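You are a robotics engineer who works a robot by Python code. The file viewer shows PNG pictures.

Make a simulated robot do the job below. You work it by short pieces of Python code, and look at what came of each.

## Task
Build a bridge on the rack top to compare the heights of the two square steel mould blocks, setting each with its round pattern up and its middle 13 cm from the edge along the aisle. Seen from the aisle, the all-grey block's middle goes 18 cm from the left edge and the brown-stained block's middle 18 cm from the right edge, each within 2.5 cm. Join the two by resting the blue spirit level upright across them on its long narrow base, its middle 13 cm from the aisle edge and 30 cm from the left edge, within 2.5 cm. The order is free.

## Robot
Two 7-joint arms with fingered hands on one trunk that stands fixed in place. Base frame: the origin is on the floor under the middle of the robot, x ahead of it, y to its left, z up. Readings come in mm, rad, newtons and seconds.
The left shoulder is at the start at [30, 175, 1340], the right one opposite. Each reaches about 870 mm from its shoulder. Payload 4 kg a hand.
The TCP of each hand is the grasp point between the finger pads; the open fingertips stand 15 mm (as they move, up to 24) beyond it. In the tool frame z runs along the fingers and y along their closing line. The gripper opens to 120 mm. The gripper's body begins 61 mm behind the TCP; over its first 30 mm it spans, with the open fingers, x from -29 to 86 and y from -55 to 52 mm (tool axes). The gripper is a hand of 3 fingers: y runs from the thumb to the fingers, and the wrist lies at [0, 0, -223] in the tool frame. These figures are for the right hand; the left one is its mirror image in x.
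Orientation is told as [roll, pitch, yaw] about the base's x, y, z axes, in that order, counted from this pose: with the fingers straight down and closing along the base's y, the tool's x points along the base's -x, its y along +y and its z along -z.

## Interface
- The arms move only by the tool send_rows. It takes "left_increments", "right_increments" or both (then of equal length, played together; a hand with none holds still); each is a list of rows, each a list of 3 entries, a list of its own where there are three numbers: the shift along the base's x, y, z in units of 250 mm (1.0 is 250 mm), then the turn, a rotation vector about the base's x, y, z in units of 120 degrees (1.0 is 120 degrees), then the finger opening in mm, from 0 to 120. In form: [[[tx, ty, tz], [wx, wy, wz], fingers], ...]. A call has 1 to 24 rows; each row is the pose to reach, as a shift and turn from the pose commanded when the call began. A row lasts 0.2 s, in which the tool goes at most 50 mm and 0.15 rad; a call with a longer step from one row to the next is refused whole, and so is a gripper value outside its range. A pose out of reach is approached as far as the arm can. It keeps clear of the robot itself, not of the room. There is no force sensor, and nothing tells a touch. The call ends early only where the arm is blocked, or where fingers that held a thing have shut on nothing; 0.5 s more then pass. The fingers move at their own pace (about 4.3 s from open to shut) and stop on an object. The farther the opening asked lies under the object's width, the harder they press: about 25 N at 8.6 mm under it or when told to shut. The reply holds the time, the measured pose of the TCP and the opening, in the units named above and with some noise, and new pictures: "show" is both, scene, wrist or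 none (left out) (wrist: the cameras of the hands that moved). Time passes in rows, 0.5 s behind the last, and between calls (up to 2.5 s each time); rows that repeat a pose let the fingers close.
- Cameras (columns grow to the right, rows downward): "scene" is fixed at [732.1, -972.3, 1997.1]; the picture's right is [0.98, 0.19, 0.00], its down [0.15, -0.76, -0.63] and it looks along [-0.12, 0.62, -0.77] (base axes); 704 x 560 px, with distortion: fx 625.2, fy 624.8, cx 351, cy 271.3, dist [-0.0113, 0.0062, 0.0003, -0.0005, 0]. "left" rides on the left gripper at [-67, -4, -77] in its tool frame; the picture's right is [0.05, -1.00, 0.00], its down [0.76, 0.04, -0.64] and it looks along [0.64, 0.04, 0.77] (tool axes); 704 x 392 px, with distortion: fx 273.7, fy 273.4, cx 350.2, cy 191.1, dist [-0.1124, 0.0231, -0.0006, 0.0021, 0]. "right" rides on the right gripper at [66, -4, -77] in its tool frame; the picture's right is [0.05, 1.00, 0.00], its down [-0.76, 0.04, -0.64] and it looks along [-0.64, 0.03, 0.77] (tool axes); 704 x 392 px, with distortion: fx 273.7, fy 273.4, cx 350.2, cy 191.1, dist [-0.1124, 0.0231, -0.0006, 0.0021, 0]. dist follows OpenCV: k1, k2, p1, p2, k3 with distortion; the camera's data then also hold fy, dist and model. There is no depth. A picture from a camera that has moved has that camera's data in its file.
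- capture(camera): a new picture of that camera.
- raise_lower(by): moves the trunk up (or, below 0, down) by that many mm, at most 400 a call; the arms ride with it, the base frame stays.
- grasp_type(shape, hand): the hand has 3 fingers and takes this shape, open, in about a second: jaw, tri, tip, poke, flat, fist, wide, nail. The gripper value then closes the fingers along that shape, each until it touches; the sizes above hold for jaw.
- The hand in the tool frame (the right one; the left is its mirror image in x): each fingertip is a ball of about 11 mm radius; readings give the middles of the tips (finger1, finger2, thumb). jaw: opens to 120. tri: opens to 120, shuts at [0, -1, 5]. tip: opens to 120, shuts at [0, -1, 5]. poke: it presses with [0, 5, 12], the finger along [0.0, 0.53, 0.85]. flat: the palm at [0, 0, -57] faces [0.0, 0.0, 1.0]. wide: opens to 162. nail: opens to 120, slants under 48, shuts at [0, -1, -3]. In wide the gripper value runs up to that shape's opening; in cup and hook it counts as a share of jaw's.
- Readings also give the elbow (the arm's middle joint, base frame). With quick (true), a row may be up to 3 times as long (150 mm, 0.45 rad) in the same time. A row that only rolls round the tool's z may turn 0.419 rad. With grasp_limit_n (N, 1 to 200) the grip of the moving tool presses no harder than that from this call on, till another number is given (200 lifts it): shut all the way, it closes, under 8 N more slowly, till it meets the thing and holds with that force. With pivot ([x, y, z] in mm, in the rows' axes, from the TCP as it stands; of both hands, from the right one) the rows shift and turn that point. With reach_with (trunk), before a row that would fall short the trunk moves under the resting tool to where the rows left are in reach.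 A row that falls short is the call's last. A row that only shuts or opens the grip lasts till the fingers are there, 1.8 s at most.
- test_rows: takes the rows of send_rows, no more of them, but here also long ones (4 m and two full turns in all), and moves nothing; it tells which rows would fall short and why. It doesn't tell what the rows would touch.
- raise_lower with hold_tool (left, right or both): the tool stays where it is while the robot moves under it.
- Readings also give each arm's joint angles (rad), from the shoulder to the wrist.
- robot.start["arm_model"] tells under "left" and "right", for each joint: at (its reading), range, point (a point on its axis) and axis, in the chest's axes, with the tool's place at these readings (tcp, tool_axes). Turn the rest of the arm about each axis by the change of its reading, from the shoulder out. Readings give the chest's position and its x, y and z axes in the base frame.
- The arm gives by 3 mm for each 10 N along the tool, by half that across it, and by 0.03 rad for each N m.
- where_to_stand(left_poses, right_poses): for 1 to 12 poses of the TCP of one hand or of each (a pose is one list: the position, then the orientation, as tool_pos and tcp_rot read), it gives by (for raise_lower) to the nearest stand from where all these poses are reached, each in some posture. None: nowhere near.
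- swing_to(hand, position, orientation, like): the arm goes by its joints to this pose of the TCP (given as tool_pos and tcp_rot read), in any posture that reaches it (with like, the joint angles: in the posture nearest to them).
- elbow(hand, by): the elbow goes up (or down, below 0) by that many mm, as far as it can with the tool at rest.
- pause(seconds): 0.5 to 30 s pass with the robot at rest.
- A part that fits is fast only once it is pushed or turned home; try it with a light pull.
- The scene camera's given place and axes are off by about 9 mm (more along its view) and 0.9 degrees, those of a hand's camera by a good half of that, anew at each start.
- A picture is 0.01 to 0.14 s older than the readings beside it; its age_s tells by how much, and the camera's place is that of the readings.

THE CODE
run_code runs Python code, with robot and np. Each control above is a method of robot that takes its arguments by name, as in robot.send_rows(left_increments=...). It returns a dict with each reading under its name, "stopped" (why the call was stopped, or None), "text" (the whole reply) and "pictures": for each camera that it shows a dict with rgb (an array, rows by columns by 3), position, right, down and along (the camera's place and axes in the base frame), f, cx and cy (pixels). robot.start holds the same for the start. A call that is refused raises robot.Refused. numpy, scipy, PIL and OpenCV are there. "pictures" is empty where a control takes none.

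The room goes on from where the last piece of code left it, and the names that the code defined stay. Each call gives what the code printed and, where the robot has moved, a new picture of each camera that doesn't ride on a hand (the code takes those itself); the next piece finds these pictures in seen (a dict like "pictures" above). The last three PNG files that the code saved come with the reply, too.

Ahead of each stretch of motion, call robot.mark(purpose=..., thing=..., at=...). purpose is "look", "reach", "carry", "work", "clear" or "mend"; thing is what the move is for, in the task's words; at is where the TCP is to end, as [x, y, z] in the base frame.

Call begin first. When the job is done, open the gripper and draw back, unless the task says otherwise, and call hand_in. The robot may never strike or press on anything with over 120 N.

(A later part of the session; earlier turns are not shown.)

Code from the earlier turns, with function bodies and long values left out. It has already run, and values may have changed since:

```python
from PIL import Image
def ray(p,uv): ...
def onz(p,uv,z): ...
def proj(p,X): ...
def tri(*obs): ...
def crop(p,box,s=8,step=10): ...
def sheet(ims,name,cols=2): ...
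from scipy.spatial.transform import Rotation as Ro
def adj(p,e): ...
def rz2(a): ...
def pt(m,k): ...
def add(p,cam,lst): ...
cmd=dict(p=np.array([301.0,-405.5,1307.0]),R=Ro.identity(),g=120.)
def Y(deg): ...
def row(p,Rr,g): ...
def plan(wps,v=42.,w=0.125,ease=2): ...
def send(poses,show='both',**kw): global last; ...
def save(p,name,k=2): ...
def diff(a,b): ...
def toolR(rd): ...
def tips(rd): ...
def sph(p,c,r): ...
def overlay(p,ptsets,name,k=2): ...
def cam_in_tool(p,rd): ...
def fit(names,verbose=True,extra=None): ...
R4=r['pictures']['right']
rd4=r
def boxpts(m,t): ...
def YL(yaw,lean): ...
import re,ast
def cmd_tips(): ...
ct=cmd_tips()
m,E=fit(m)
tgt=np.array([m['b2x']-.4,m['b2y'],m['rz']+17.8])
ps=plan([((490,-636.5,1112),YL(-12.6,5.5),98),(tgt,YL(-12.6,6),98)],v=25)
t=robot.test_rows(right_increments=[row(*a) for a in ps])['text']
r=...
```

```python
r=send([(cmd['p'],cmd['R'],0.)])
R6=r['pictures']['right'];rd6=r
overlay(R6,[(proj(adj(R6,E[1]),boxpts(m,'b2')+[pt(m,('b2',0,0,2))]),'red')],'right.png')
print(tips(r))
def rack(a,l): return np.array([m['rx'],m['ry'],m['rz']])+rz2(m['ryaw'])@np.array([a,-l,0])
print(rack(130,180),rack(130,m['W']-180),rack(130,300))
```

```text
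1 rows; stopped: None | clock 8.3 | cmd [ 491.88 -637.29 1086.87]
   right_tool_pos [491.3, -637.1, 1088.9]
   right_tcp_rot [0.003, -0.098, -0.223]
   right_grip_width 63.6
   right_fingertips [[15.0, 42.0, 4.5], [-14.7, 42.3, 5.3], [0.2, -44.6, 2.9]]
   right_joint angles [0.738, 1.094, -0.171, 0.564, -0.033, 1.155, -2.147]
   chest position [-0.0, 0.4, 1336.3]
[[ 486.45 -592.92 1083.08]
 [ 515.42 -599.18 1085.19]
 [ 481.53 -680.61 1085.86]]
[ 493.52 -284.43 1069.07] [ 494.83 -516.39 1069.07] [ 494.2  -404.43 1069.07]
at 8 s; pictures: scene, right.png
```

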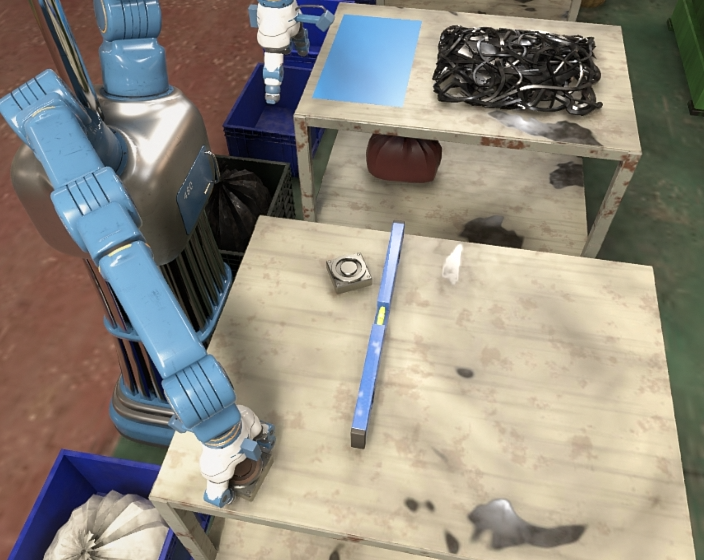

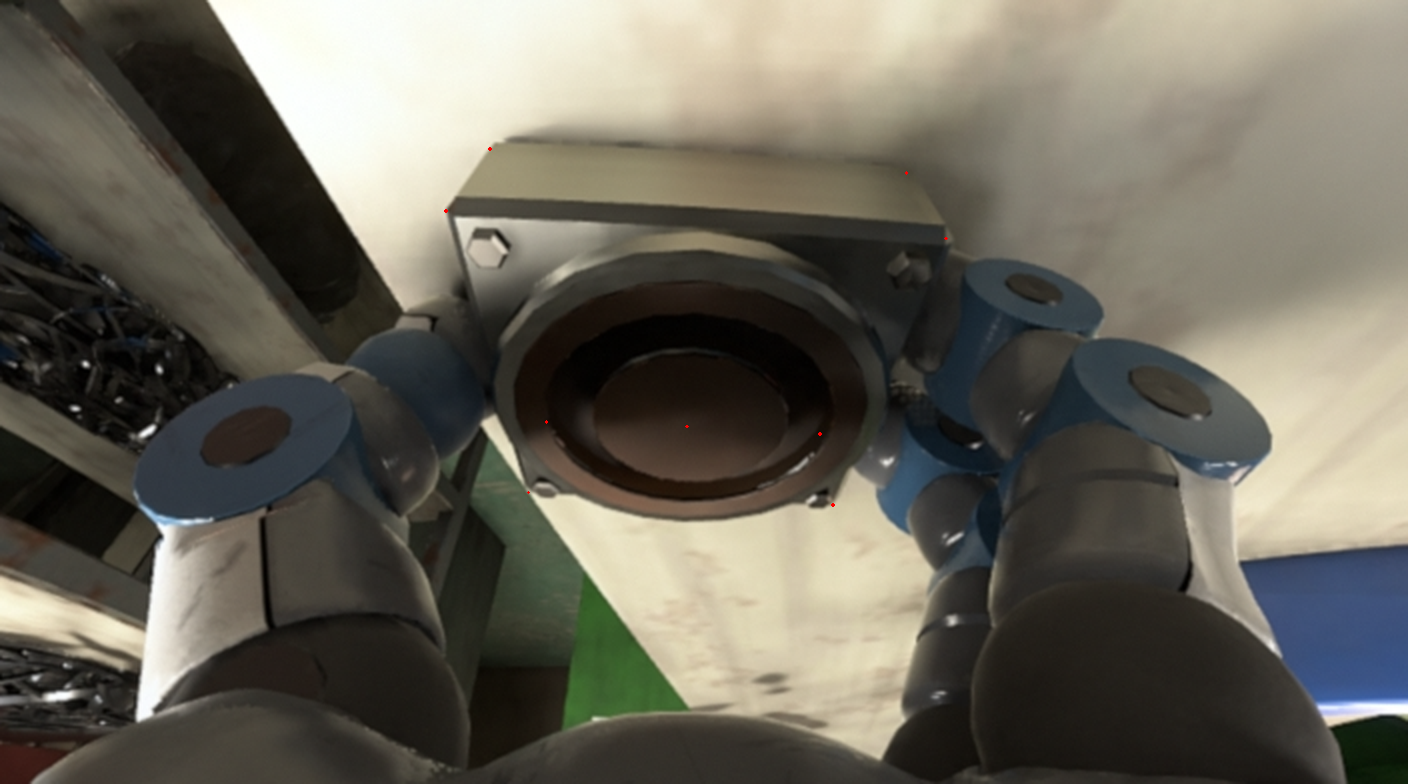

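```python
def go(ps,**kw):
    t=robot.test_rows(right_increments=[row(*a) for a in ps])['text']
    assert t.startswith('every'),t
    r=send(ps,**kw)
    if 'out of reach' in r['text']: print(r['text'])
    return r
robot.mark(purpose='carry',thing='brown-stained mould block',at=[494,-517,1088])
r=go(plan([((492,-633,1110),YL(-12.3,6),0),((493,-577,1122),YL(-6,6),0),((494,-520,1108),YL(0,6),0),((494,-516.7,1088),YL(0.3,6),0)],v=24,ease=3))
R7=r['pictures']['right'];rd7=r
m.update(b3x=494.5,b3y=-516.7,b3yaw=.3)
overlay(R7,[(proj(adj(R7,E[1]),boxpts(m,'b3')+[pt(m,('b3',0,0,2))]),'red')],'right.png')
```

```text
10 rows; stopped: None | clock 10.7 | cmd [ 494.  -516.7 1088. ]
   right_tool_pos [496.6, -516.3, 1089.0]
   right_tcp_rot [-0.001, -0.104, 0.004]
   right_grip_width 63.7
   right_fingertips [[15.0, 42.0, 4.5], [-14.7, 42.3, 5.3], [0.2, -44.6, 2.9]]
   right_joint angles [0.55, 0.805, -0.159, 1.26, -0.141, 0.791, -2.152]
   chest position [0.7, -0.3, 1336.4]
at 11 s; pictures: scene, right.png
```

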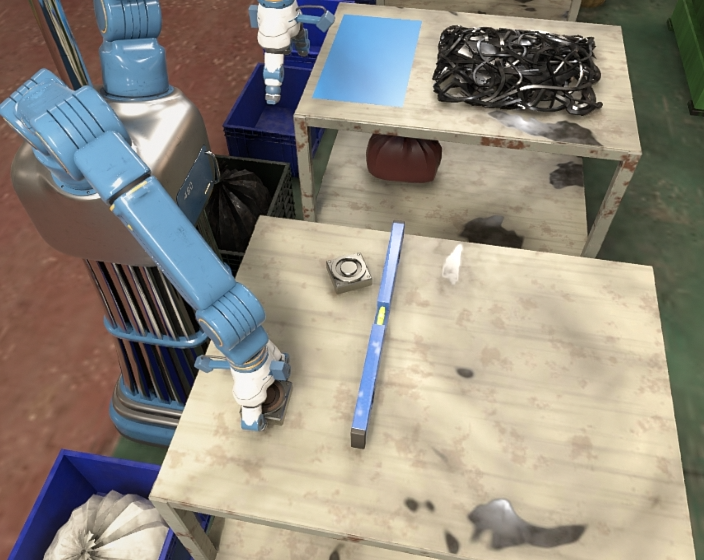

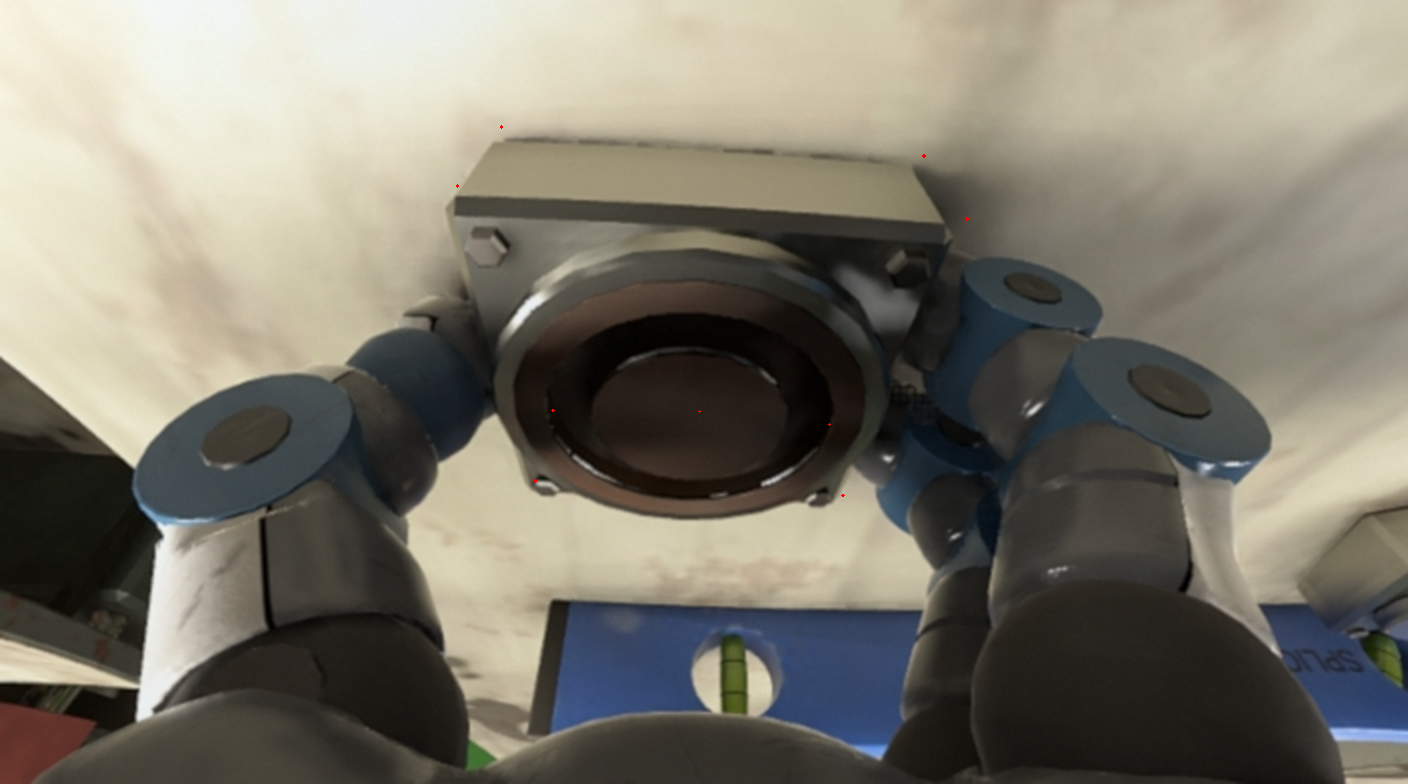

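```python
g0=cmd['g'];cmd['g']=96
ps=plan([((494.5,-515,1128),YL(0.3,5),96),((535,-380,1160),YL(14,2),96),((576,-232,1140),YL(29.3,0),96)])
cmd['g']=g0
print(len(ps),robot.test_rows(right_increments=[row(*a) for a in ps]+[row((576,-232,1087),YL(29.3,0),96)])['text'])
print(rd7['right_elbow'],rd7['left_tool_pos'])
for a in ps: print(a[0],a[1].as_euler('xyz',degrees=True))
```

```text
11 every row is in reach
right fingertips at the last pose, as now bent (base frame): [[542.0, -203.0, 1083.0], [569.0, -188.0, 1082.0], [597.0, -270.0, 1084.0]]
[253.8, -380.9, 1478.2] [441.9, -77.3, 1403.5]
[ 494.04 -516.56 1100.22] [ 0.   -5.74  0.3 ]
[ 494.48 -515.05 1127.68] [ 0.   -5.02  0.3 ]
[ 503.7  -484.74 1146.3 ] [-0.04 -3.81  3.21]
[ 514.54 -448.94 1154.02] [-0.04 -3.11  6.89]
[ 525.43 -412.6  1158.46] [-0.03 -2.52 10.64]
[ 536.16 -375.98 1159.99] [ 0.   -1.93 14.41]
[ 546.62 -339.25 1158.91] [ 0.02 -1.35 18.18]
[ 556.86 -302.61 1155.53] [ 0.03 -0.82 21.96]
[ 566.81 -266.27 1149.23] [ 0.02 -0.36 25.73]
[ 573.36 -241.91 1143.03] [ 0.01 -0.1  28.27]
[ 576. -232. 1140.] [ 0.   0.  29.3]
at 11 s; pictures: scene
```

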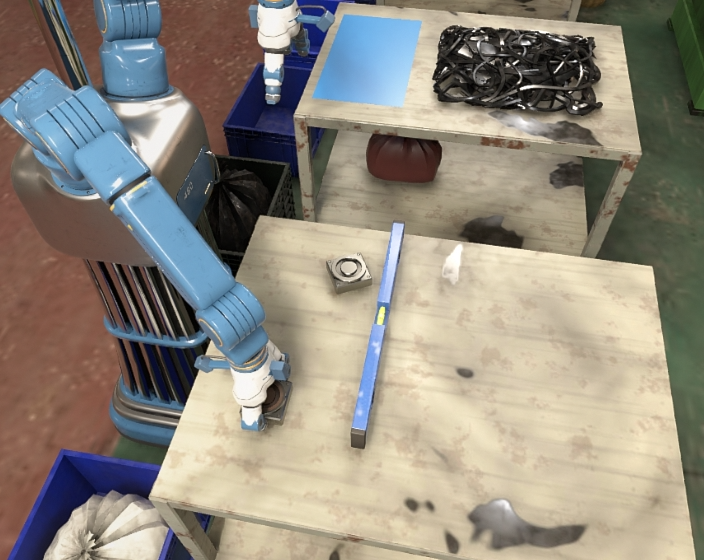

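```python
robot.mark(purpose='clear',thing='brown-stained mould block',at=[494,-517,1088])
r=send([(cmd['p'],cmd['R'],96.)],show='none')
assert r['right_grip_width']>90
robot.mark(purpose='reach',thing='all-grey mould block',at=[576,-232,1087])
r=go(plan([((494.5,-515,1128),YL(0.3,5),96),((535,-380,1160),YL(14,2),96),((575.5,-232,1142),YL(29.3,0),96)]))
R8=r['pictures']['right'];rd8=r;s8=r['pictures']['scene']
overlay(R8,[(proj(adj(R8,E[1]),boxpts(m,'g')+[pt(m,('g',0,0,2))]+boxpts(m,'l')),'red')],'right.png')
overlay(s8,[(proj(adj(s8,E[0]),boxpts(m,'g')+boxpts(m,'b3')+boxpts(m,'l')),'red')],'scene.png')
print(proj(adj(R8,E[1]),boxpts(m,'g')))
```

```text
1 rows; stopped: None | clock 12.3 | cmd [ 494.  -516.7 1088. ]
   right_tool_pos [495.4, -517.6, 1088.1]
   right_tcp_rot [0.001, -0.104, 0.003]
   right_grip_width 97.1
   right_fingertips [[14.8, 60.4, 4.2], [-15.0, 58.2, 4.6], [-0.1, -59.7, 4.9]]
   right_joint angles [0.552, 0.806, -0.157, 1.26, -0.14, 0.791, -2.154]
   chest position [0.2, 0.1, 1336.3]
11 rows; stopped: None | clock 14.9 | cmd [ 575.5 -232.  1142. ]
   right_tool_pos [575.7, -232.5, 1142.9]
   right_tcp_rot [0.003, 0.005, 0.51]
   right_grip_width 96.2
   right_fingertips [[15.6, 59.7, 5.2], [-15.0, 58.2, 4.6], [-0.1, -59.7, 4.9]]
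   right_joint angles [0.028, 0.859, -0.096, 1.323, -0.337, 0.96, -1.976]
   chest position [1.0, -0.3, 1341.0]
[[287.41  45.78]
 [278.54  55.9 ]
 [422.49  55.24]
 [432.46  66.54]
 [294.3  159.46]
 [288.69 179.17]
 [399.26 165.23]
 [404.14 185.21]]
at 15 s; pictures: scene, right.png, scene.png
```

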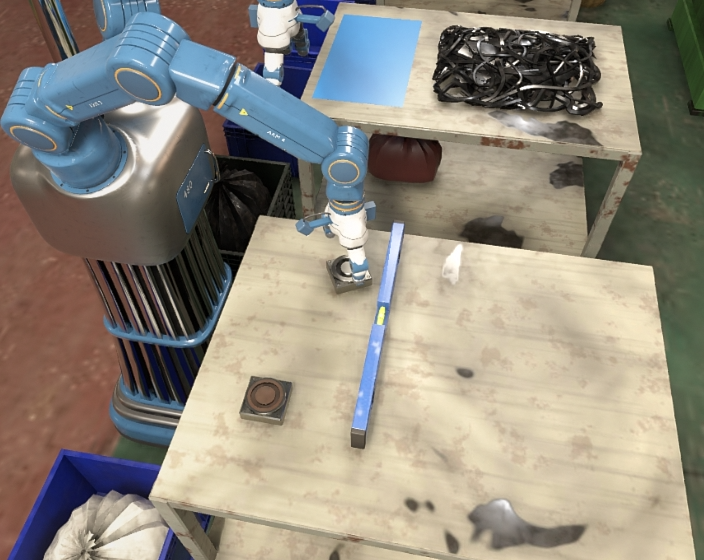

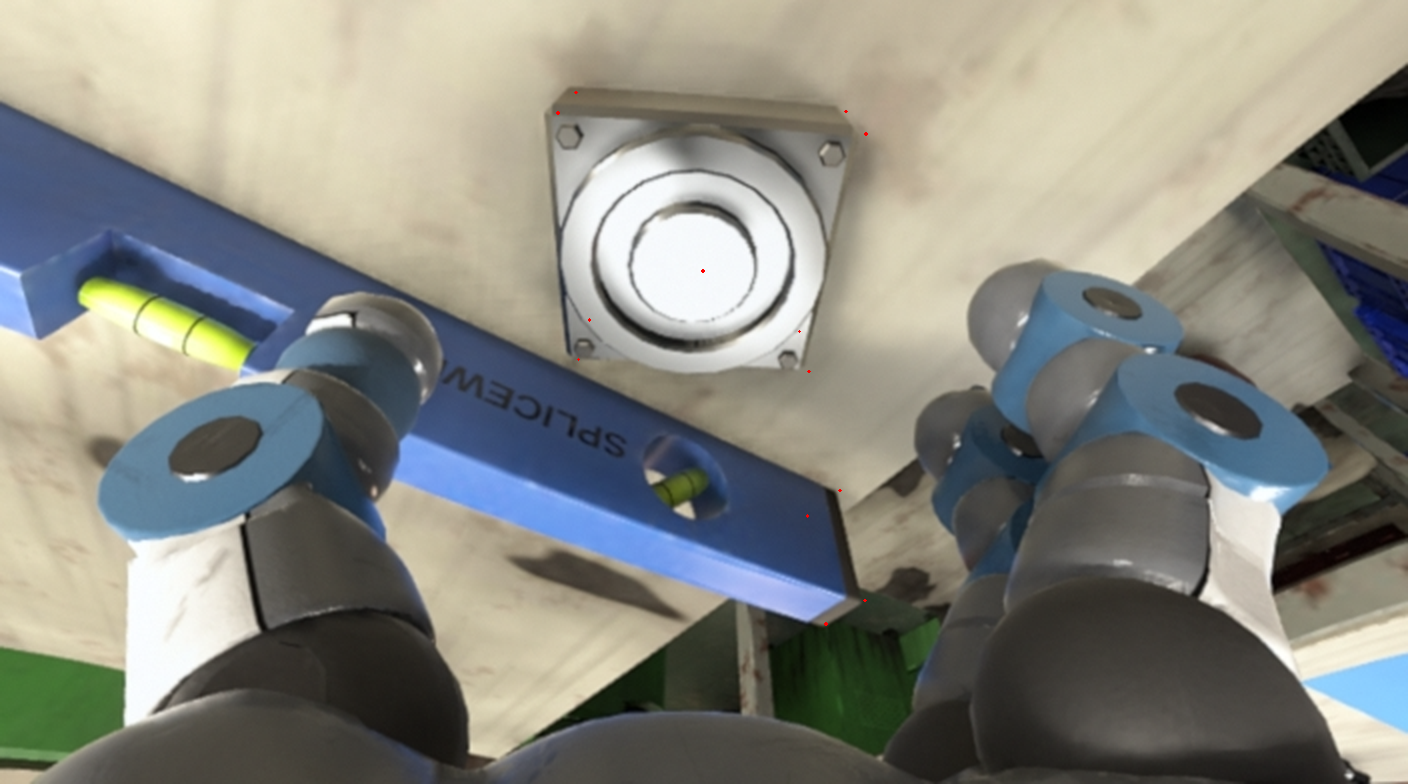

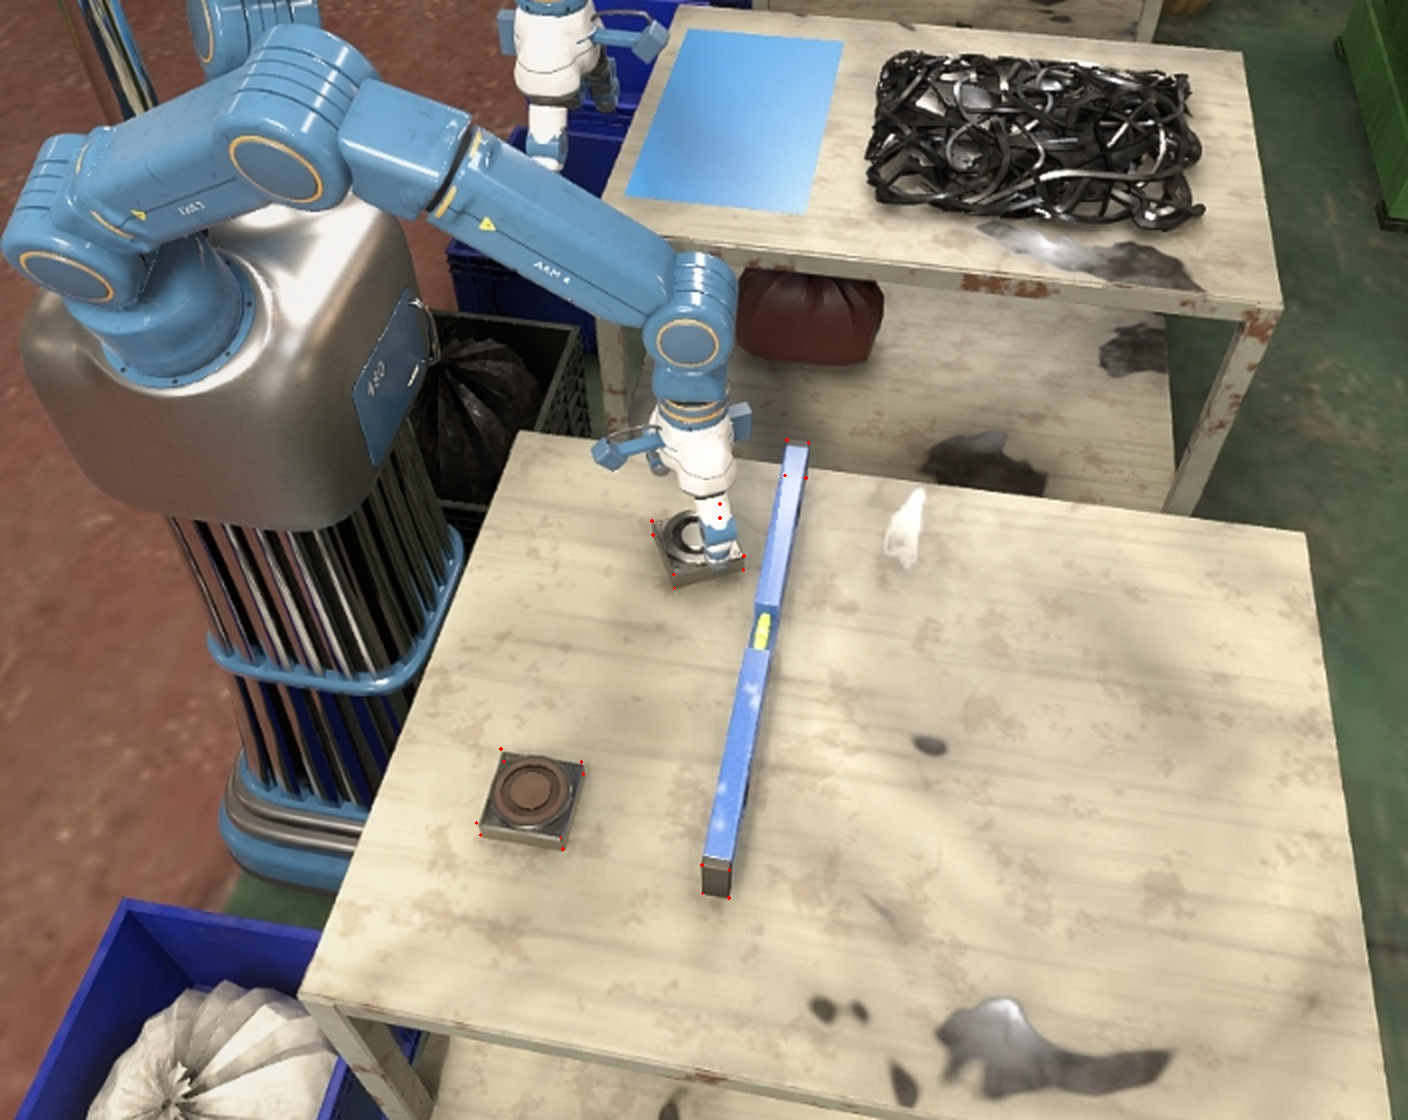

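```python
add(R8,1,[(('g',-1,-1,1),(271.7,54.8)),(('g',-1,1,1),(427,64.3)),(('g',1,1,1),(401.3,184.3)),(('g',1,-1,1),(283.5,178.3)),(('g',-1,-1,0),(283,43)),(('g',-1,1,0),(417.5,52.3)),(('g',0,0,2),(345.7,133.5)),
 (('l',-1,1,0),(416.3,245.5)),(('l',-1,1,1),(429.5,299.3)),(('l',1,1,1),(409.5,311.8))])
m,E=fit(m)
tgt=np.array([m['gx'],m['gy'],1087.]);print(tgt,m['gyaw'])
assert np.linalg.norm(tgt[:2]-[577,-233])<4
robot.mark(purpose='reach',thing='all-grey mould block',at=[float(round(a)) for a in tgt])
r=go(plan([(tgt,Y(m['gyaw']),92)],v=25))
R9=r['pictures']['right'];rd9=r
overlay(R9,[(proj(adj(R9,E[1]),boxpts(m,'g')+[pt(m,('g',0,0,2))]),'red')],'right.png')
```

```text
{'rx': (363.5, 0.9), 'ry': (-106.5, 1.2), 'rz': (1069.5, 0.9), 'ryaw': (0.2, 0.1), 'W': (590.4, 1.5), 'D': (781.4, 2.2), 'gx': (576.6, 0.7), 'gy': (-233.7, 0.7), 'gyaw': (29.3, 0.2), 'ga': (67.6, 0.4), 'gh': (21.8, 0.5), 'gH': (27.1, 0.7), 'bx': (434.1, 0.7), 'by': (-594.0, 0.7), 'byaw': (-12.2, 0.4), 'ba': (68.3, 0.3), 'bh': (20.6, 0.3), 'bH': (27.7, 0.4), 'lx': (655.0, 0.9), 'ly': (-343.7, 0.8), 'lyaw': (0.0, 0.1), 'll': (447.8, 1.2), 'lw': (21.1, 0.5), 'lh': (50.4, 0.4), 'sx': (808.7, 1.5), 'sy': (-404.2, 1.2), 'b2x': (491.9, 0.7), 'b2y': (-637.5, 0.6), 'b2yaw': (-12.6, 0.2), 'rf': (10.2, 0.3), 'rt': (12.0, 0.3), 'b3x': (454.0, 0.0), 'b3y': (-820.8, 0.0), 'b3yaw': (-75.4, 0.0)}
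[[-1.95 -1.37  9.35  0.08 -0.29  0.44]
 [ 1.57  1.04  3.54  0.06  0.24 -0.55]
 [ 5.44  0.2  -3.17  0.02  0.51  0.33]]
[[ 0.06  0.47  0.3  -0.03  0.02  0.03]
 [ 0.01  0.21 -0.14 -0.03  0.   -0.03]
 [-0.63 -0.44  0.    0.05 -0.06 -0.02]
 [ 0.59  0.06  0.12  0.    0.05  0.  ]]
rms 0.4297579147608199 [(1, ('r', 1, 0), array([-1.9 ,  0.12]))]
[ 576.56 -233.68 1087.  ] 29.307970748568348
5 rows; stopped: None | clock 16.4 | cmd [ 576.56 -233.68 1087.  ]
   right_tool_pos [576.6, -234.8, 1087.4]
   right_tcp_rot [0.002, 0.002, 0.51]
   right_grip_width 93.9
   right_fingertips [[15.9, 57.6, 5.2], [-15.4, 56.4, 5.3], [0.0, -57.5, 3.4]]
   right_joint angles [0.061, 0.956, -0.099, 1.316, -0.351, 0.866, -1.969]
   chest position [0.9, -0.3, 1341.1]
at 16 s; pictures: scene, right.png
```

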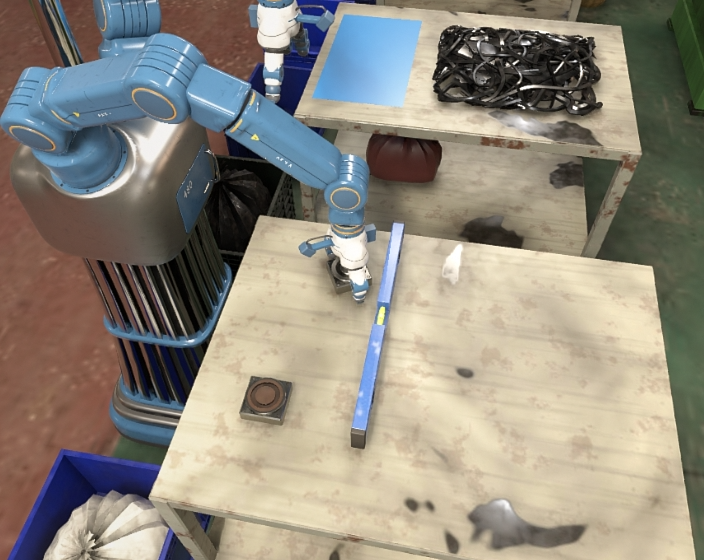

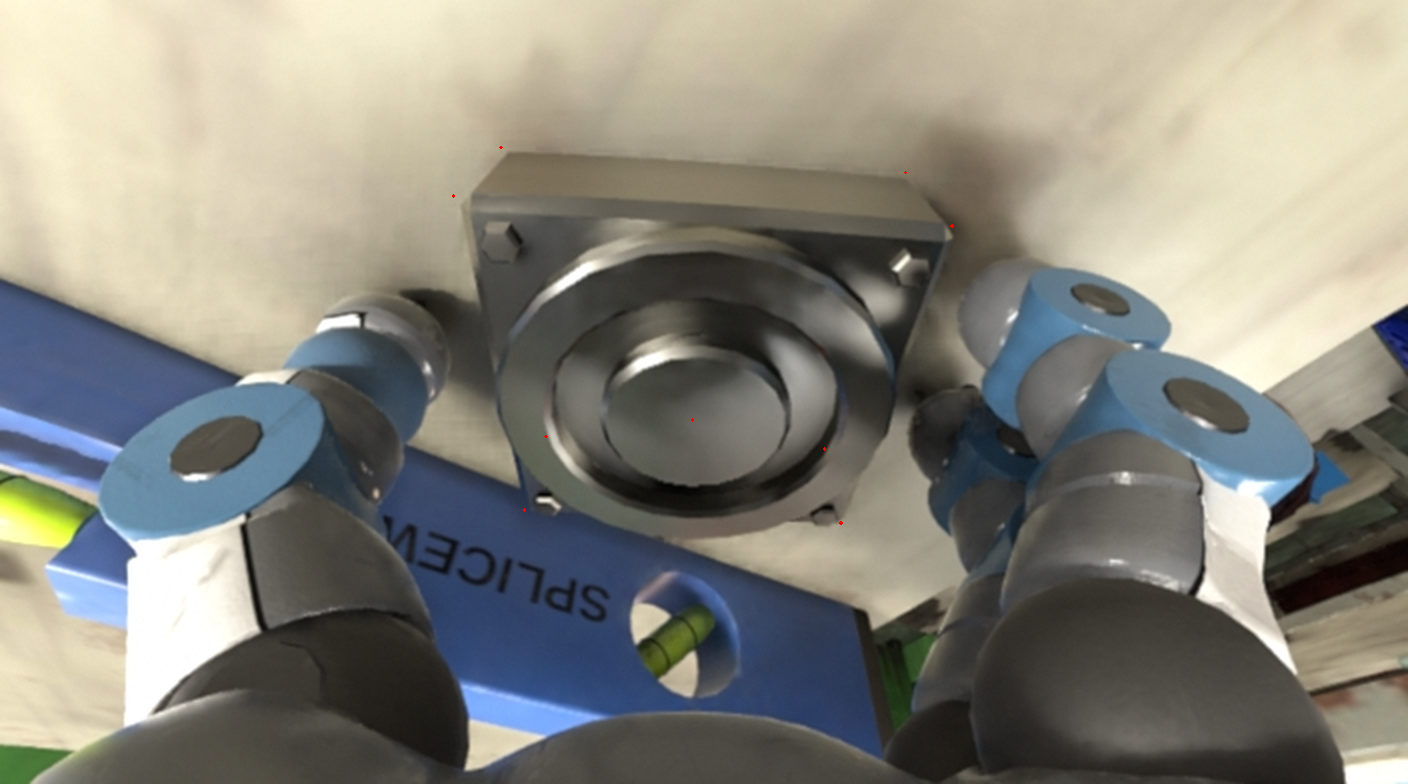

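```python
for k in ['b3x','b3y','b3yaw']: m.pop(k)
r=send([(cmd['p'],cmd['R'],0.)])
assert 61<r['right_grip_width']<68
print(rack(130,180))
robot.mark(purpose='carry',thing='all-grey mould block',at=[494,-285,1087])
r=go(plan([((573.5,-235.5,1109),Y(28.5),0),((535,-260,1121),Y(14.5),0),((496.5,-283.5,1107),Y(0.8),0),((494,-285,1086.7),Y(0.2),0)],v=24,w=0.1,ease=3))
R10=r['pictures']['right'];rd10=r
mm=dict(m,g3x=494,g3y=-285,g3yaw=.2)
overlay(R10,[(proj(adj(R10,E[1]),boxpts(mm,'g3')+[pt(mm,('g3',0,0,2))]+boxpts(m,'l')),'red')],'right.png')
```

```text
1 rows; stopped: None | clock 18.3 | cmd [ 576.56 -233.68 1087.  ]
   right_tool_pos [577.8, -234.3, 1086.2]
   right_tcp_rot [0.002, 0.002, 0.51]
   right_grip_width 63.9
   right_fingertips [[14.8, 43.7, 4.6], [-15.1, 43.6, 4.9], [-0.3, -42.7, 3.0]]
   right_joint angles [0.063, 0.958, -0.098, 1.312, -0.351, 0.866, -1.97]
   chest position [1.0, -0.2, 1341.0]
[ 494.16 -286.05 1069.49]
10 rows; stopped: None | clock 20.7 | cmd [ 494.  -285.  1086.7]
   right_tool_pos [494.7, -286.1, 1087.3]
   right_tcp_rot [0.006, -0.002, 0.0]
   right_grip_width 63.9
   right_fingertips [[14.8, 43.7, 4.6], [-15.1, 43.6, 4.9], [-0.3, -42.7, 3.0]]
   right_joint angles [0.045, 0.757, -0.274, 1.698, -0.251, 0.635, -1.613]
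   chest position [1.4, -0.6, 1341.4]
at 21 s; pictures: scene, right.png
```

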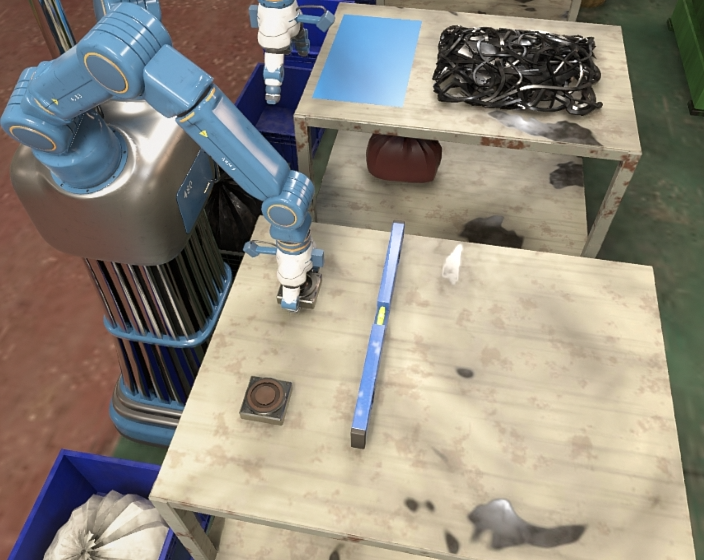

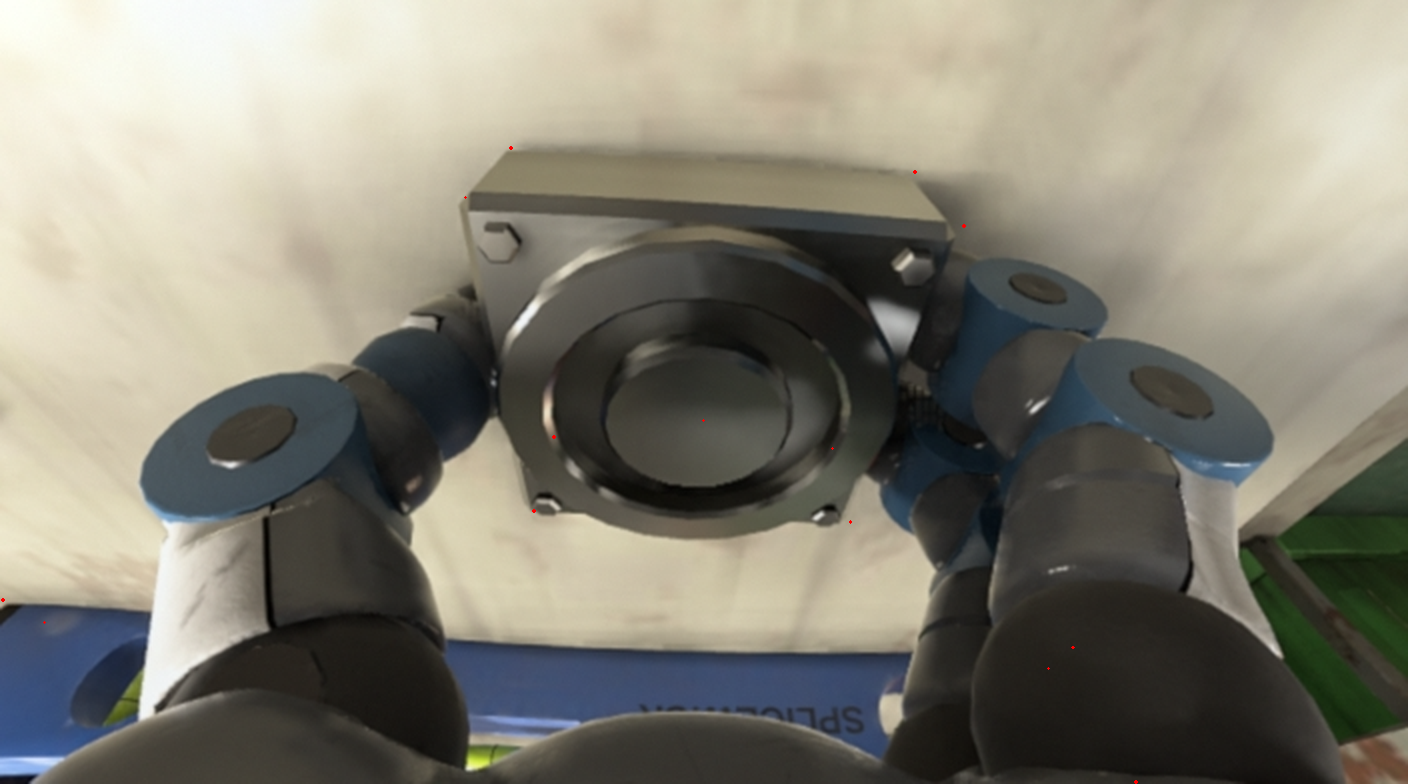

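```python
def onx(p,uv,x):
    o,d=ray(p,uv); return o+d*(x-o[0])/d[0]
a8=adj(R8,E[1])
for uv in [(54,115.3),(146.3,155.3),(9.5,136)]: print(onx(a8,uv,m['lx']-m['lw']/2))
RL=Ro.from_euler('y',-4,degrees=True)*Y(-90)
g0=cmd['g'];cmd['g']=92
ps=plan([((495,-285.5,1128),Y(-3),92),((570,-312,1172),Ro.from_euler('y',-2,degrees=True)*Y(-50),76),((652,-343.5,1158),RL,60)],w=0.14)
cmd['g']=g0
print(len(ps),robot.test_rows(right_increments=[row(*a) for a in ps]+[row((655,-343.7,1093),RL,60),row((652,-343.7,1140),RL,60),row((495,-405,1140),RL,60),row((495,-405,1120),RL,60),row((495,-405,1250),RL,60)])['text'])
for a in ps: print(a[0],a[1].as_euler('xyz',degrees=True),round(a[2]))
```

```text
[ 644.47 -366.61 1099.13]
[ 644.47 -319.5  1097.86]
[ 644.47 -367.07 1121.32]
14 every row is in reach
right fingertips at the last pose, as now bent (base frame): [[538.0, -390.0, 1248.0], [538.0, -420.0, 1248.0], [452.0, -405.0, 1244.0]]
[ 494.1  -285.05 1099.97] [ 0.    0.   -0.52] 92
[ 495.13 -285.56 1129.07] [ 0.  -0.  -3.3] 92
[ 503.51 -288.63 1146.85] [  0.09  -0.19 -11.22] 90
[ 515.48 -292.81 1156.94] [  0.27  -0.48 -19.13] 88
[ 528.78 -297.42 1163.74] [  0.53  -0.77 -27.05] 85
[ 542.76 -302.29 1168.35] [  0.84  -1.02 -34.96] 82
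[ 557.06 -307.33 1171.12] [  1.19  -1.2  -42.88] 79
[ 571.4  -312.51 1172.  ] [  1.57  -1.29 -50.79] 76
[ 586.18 -318.01 1171.7 ] [  2.01  -1.25 -58.71] 73
[ 601.77 -323.93 1170.56] [  2.51  -1.1  -66.62] 70
[ 618.11 -330.23 1168.15] [  3.04  -0.83 -74.53] 66
[ 635.11 -336.86 1164.01] [  3.55  -0.45 -82.42] 63
[ 647.02 -341.54 1159.98] [  3.87  -0.14 -87.79] 61
[ 652.  -343.5 1158. ] [  4.  -0. -90.] 60
at 21 s; pictures: scene
```

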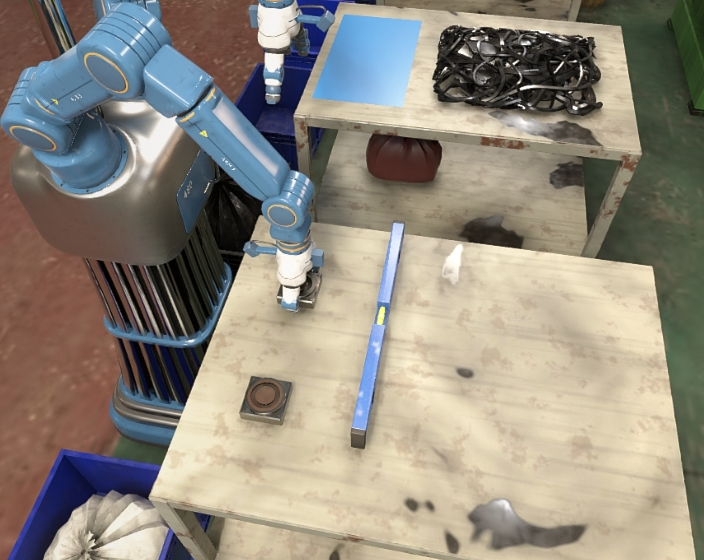

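```python
robot.mark(purpose='clear',thing='all-grey mould block',at=[494,-285,1087])
r=send([(cmd['p'],cmd['R'],92.)],show='none')
assert r['right_grip_width']>86
robot.mark(purpose='reach',thing='blue spirit level',at=[655,-344,1094])
r=go(plan([((495,-285.5,1128),Y(-3),92),((570,-312,1172),Ro.from_euler('y',-2,degrees=True)*Y(-50),76),((653,-343.5,1158),RL,60)],w=0.14))
R11=r['pictures']['right'];rd11=r;s11=r['pictures']['scene']
def edges(m,t,n=30):
    out=[]
    for i in(-1,1):
        for k in (0,1): out+=list(np.linspace(pt(m,(t,i,-1,k)),pt(m,(t,i,.3,k)),n))
    return out
overlay(R11,[(proj(adj(R11,E[1]),edges(m,'l')),'red')],'right.png')
sheet([crop(s11,(260,255,340,325)),crop(s11,(228,365,308,435))],'a.png')
Image.fromarray(diff(s8,s11)).save('c.png')
```

```text
1 rows; stopped: None | clock 22.3 | cmd [ 494.  -285.  1086.7]
   right_tool_pos [492.9, -286.3, 1086.3]
   right_tcp_rot [0.006, -0.002, 0.002]
   right_grip_width 93.5
   right_fingertips [[14.9, 56.5, 5.1], [-14.9, 56.5, 4.7], [-0.3, -58.5, 2.5]]
   right_joint angles [0.047, 0.759, -0.274, 1.698, -0.251, 0.634, -1.613]
   chest position [0.8, -0.3, 1341.4]
14 rows; stopped: None | clock 25.5 | cmd [ 653.  -343.5 1158. ]
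   right_tool_pos [652.9, -344.3, 1159.7]
   right_tcp_rot [0.07, 0.001, -1.573]
   right_grip_width 60.8
   right_fingertips [[14.9, 41.2, 5.0], [-15.3, 41.3, 5.5], [0.0, -42.0, 3.1]]
   right_joint angles [0.091, 1.152, -0.504, 0.621, 0.15, 1.25, -0.318]
   chest position [1.0, -0.2, 1341.4]
at 25 s; pictures: scene, right.png, a.png, c.png
```

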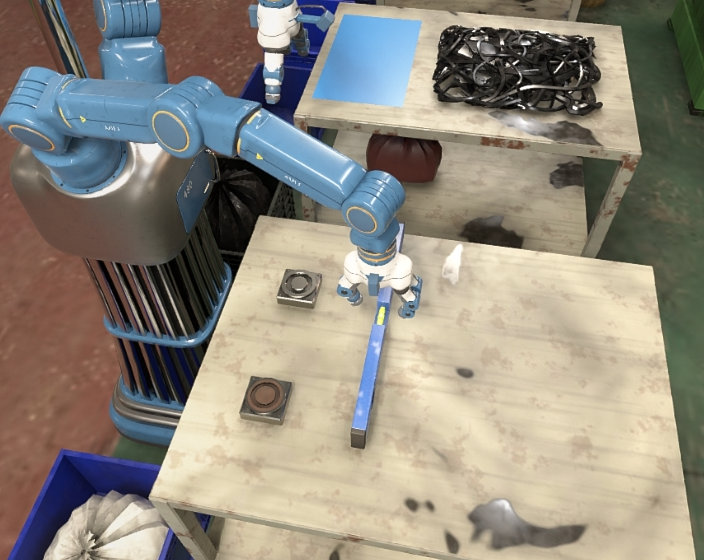

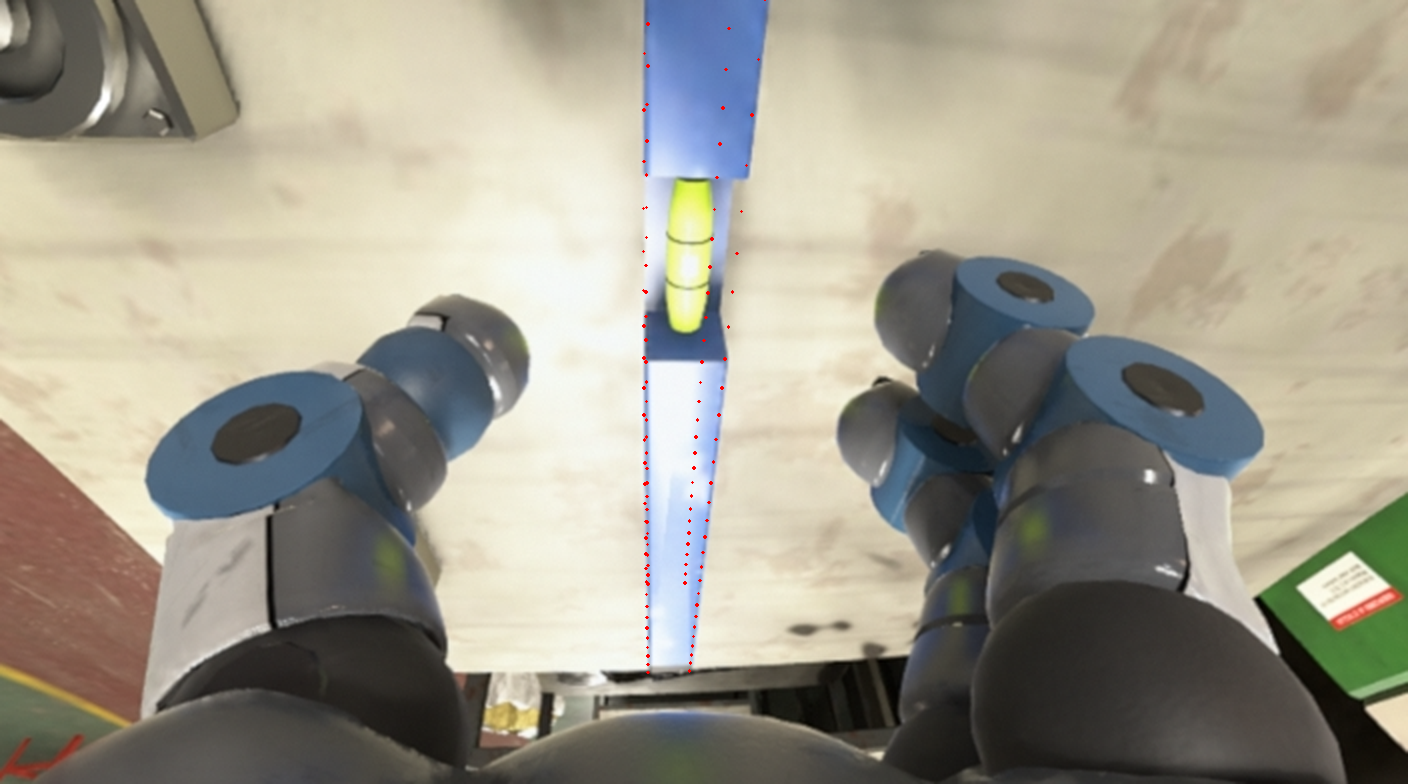

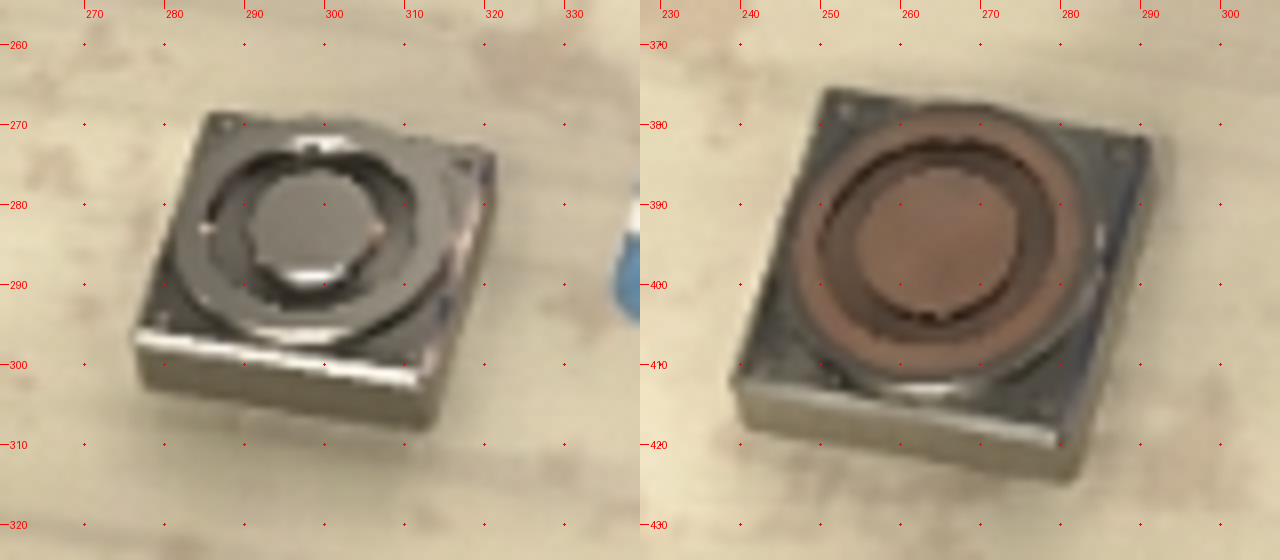

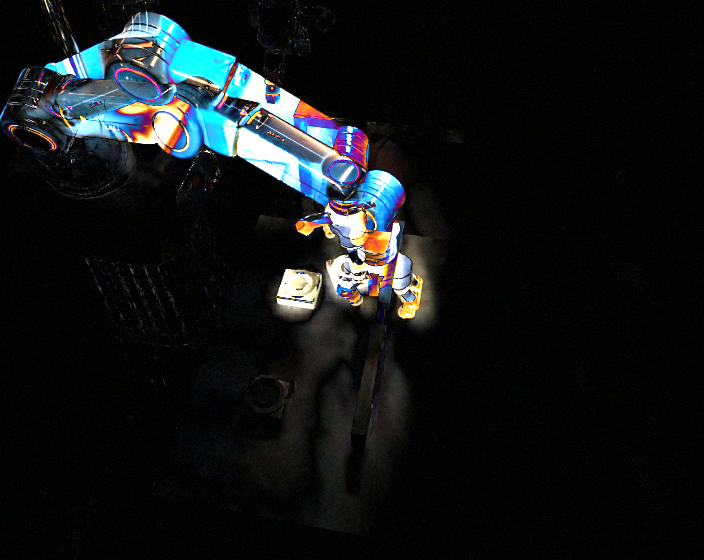

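```python
a11=adj(R11,E[1]);zt=m['rz']+m['lh']
print([onz(a11,uv,zt) for uv in [(321.5,88),(374.5,88.5),(322,180),(363.5,180)]])
sa=adj(s11,E[0])
G=onz(sa,(298.5,282.5),m['rz']+27.5);B=onz(sa,(264.7,394.6),m['rz']+27.5);print(G,B)
RL=Ro.from_euler('y',-3.5,degrees=True)*Y(-90)
robot.mark(purpose='reach',thing='blue spirit level',at=[655,-343,1093])
r=go(plan([((654.8,-343,1093),RL,44)],v=26))
R12=r['pictures']['right'];rd12=r
overlay(R12,[(proj(adj(R12,E[1]),edges(m,'l')),'red')],'right.png');print(tips(r))
```

```text
[array([ 644.51, -319.87, 1119.86]), array([ 666.52, -319.26, 1119.86]), array([ 644.77, -367.8 , 1119.86]), array([ 666.41, -367.57, 1119.86])]
[ 494.61 -286.95 1096.99] [ 496.04 -519.03 1096.99]
5 rows; stopped: None | clock 26.9 | cmd [ 654.8 -343.  1093. ]
   right_tool_pos [655.0, -342.1, 1093.8]
   right_tcp_rot [0.061, 0.0, -1.568]
   right_grip_width 42.8
   right_fingertips [[15.4, 31.3, 4.2], [-15.4, 30.6, 4.2], [-0.5, -31.7, 3.3]]
   right_joint angles [0.134, 1.264, -0.487, 0.585, 0.154, 1.175, -0.316]
   chest position [0.9, -0.2, 1341.4]
[[ 686.45 -326.61 1091.52]
 [ 685.84 -357.41 1091.47]
 [ 623.56 -342.69 1088.57]]
at 27 s; pictures: scene, right.png
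```

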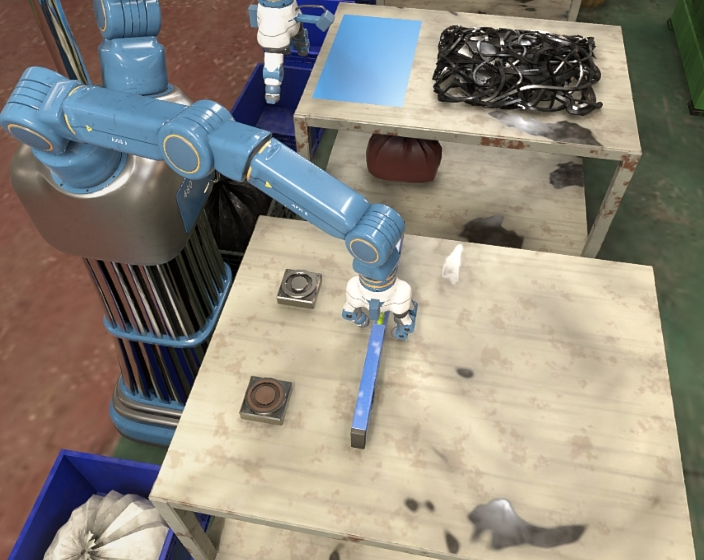

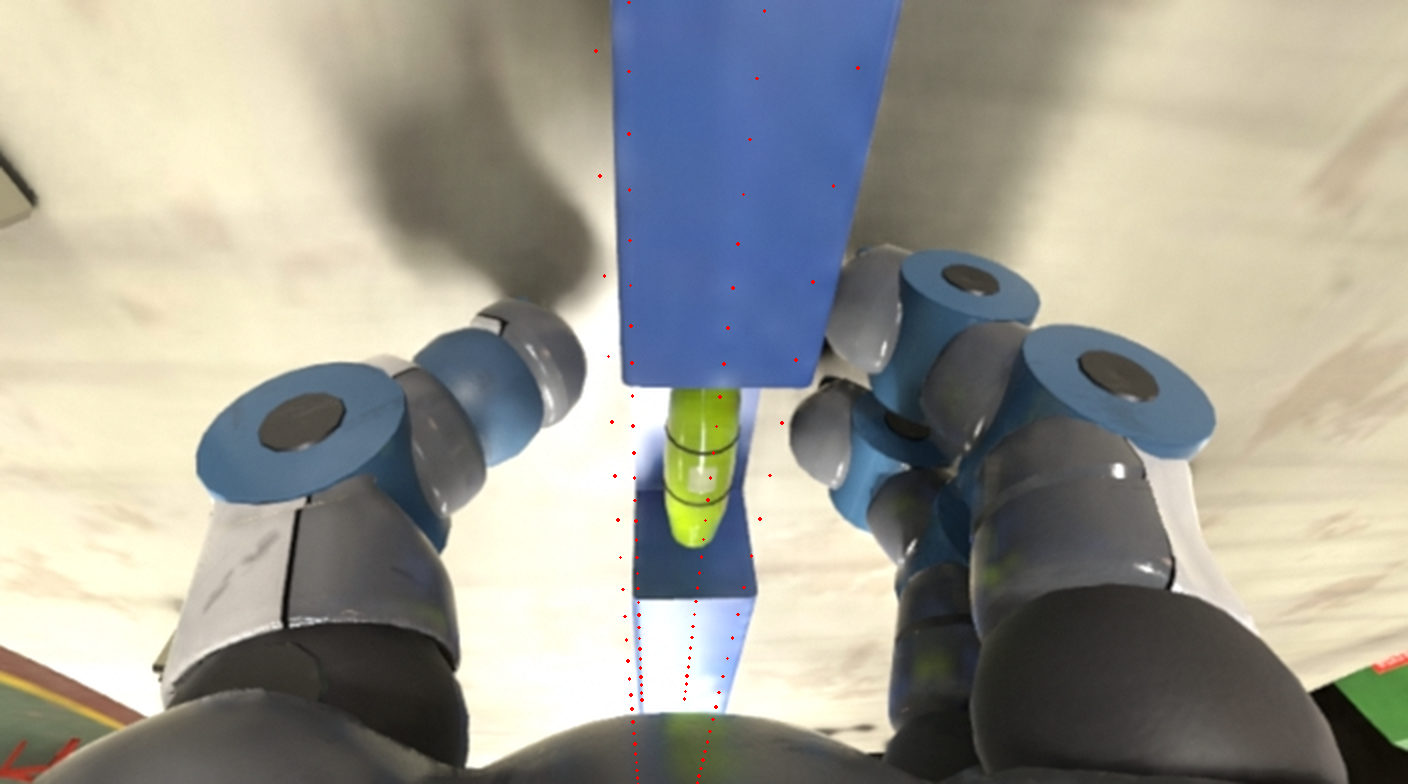

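```python
r=send([(cmd['p'],cmd['R'],0.)])
R13=r['pictures']['right'];rd13=r
save(R13,'right.png');print(tips(r))
sheet([crop(rd12['pictures']['scene'],(320,395,400,465)),crop(r['pictures']['scene'],(320,395,400,465))],'a.png')
```

```text
1 rows; stopped: None | clock 29.4 | cmd [ 654.8 -343.  1093. ]
   right_tool_pos [654.6, -343.4, 1093.3]
   right_tcp_rot [0.061, -0.002, -1.568]
   right_grip_width 18.2
   right_fingertips [[14.4, 18.8, 3.5], [-15.2, 18.4, 4.4], [0.2, -20.1, 2.3]]
   right_joint angles [0.133, 1.26, -0.487, 0.595, 0.152, 1.168, -0.319]
   chest position [1.3, -0.3, 1341.4]
[[ 673.54 -328.95 1090.92]
 [ 673.28 -358.55 1090.06]
 [ 634.68 -343.26 1089.78]]
at 29 s; pictures: scene, right.png, a.png
```

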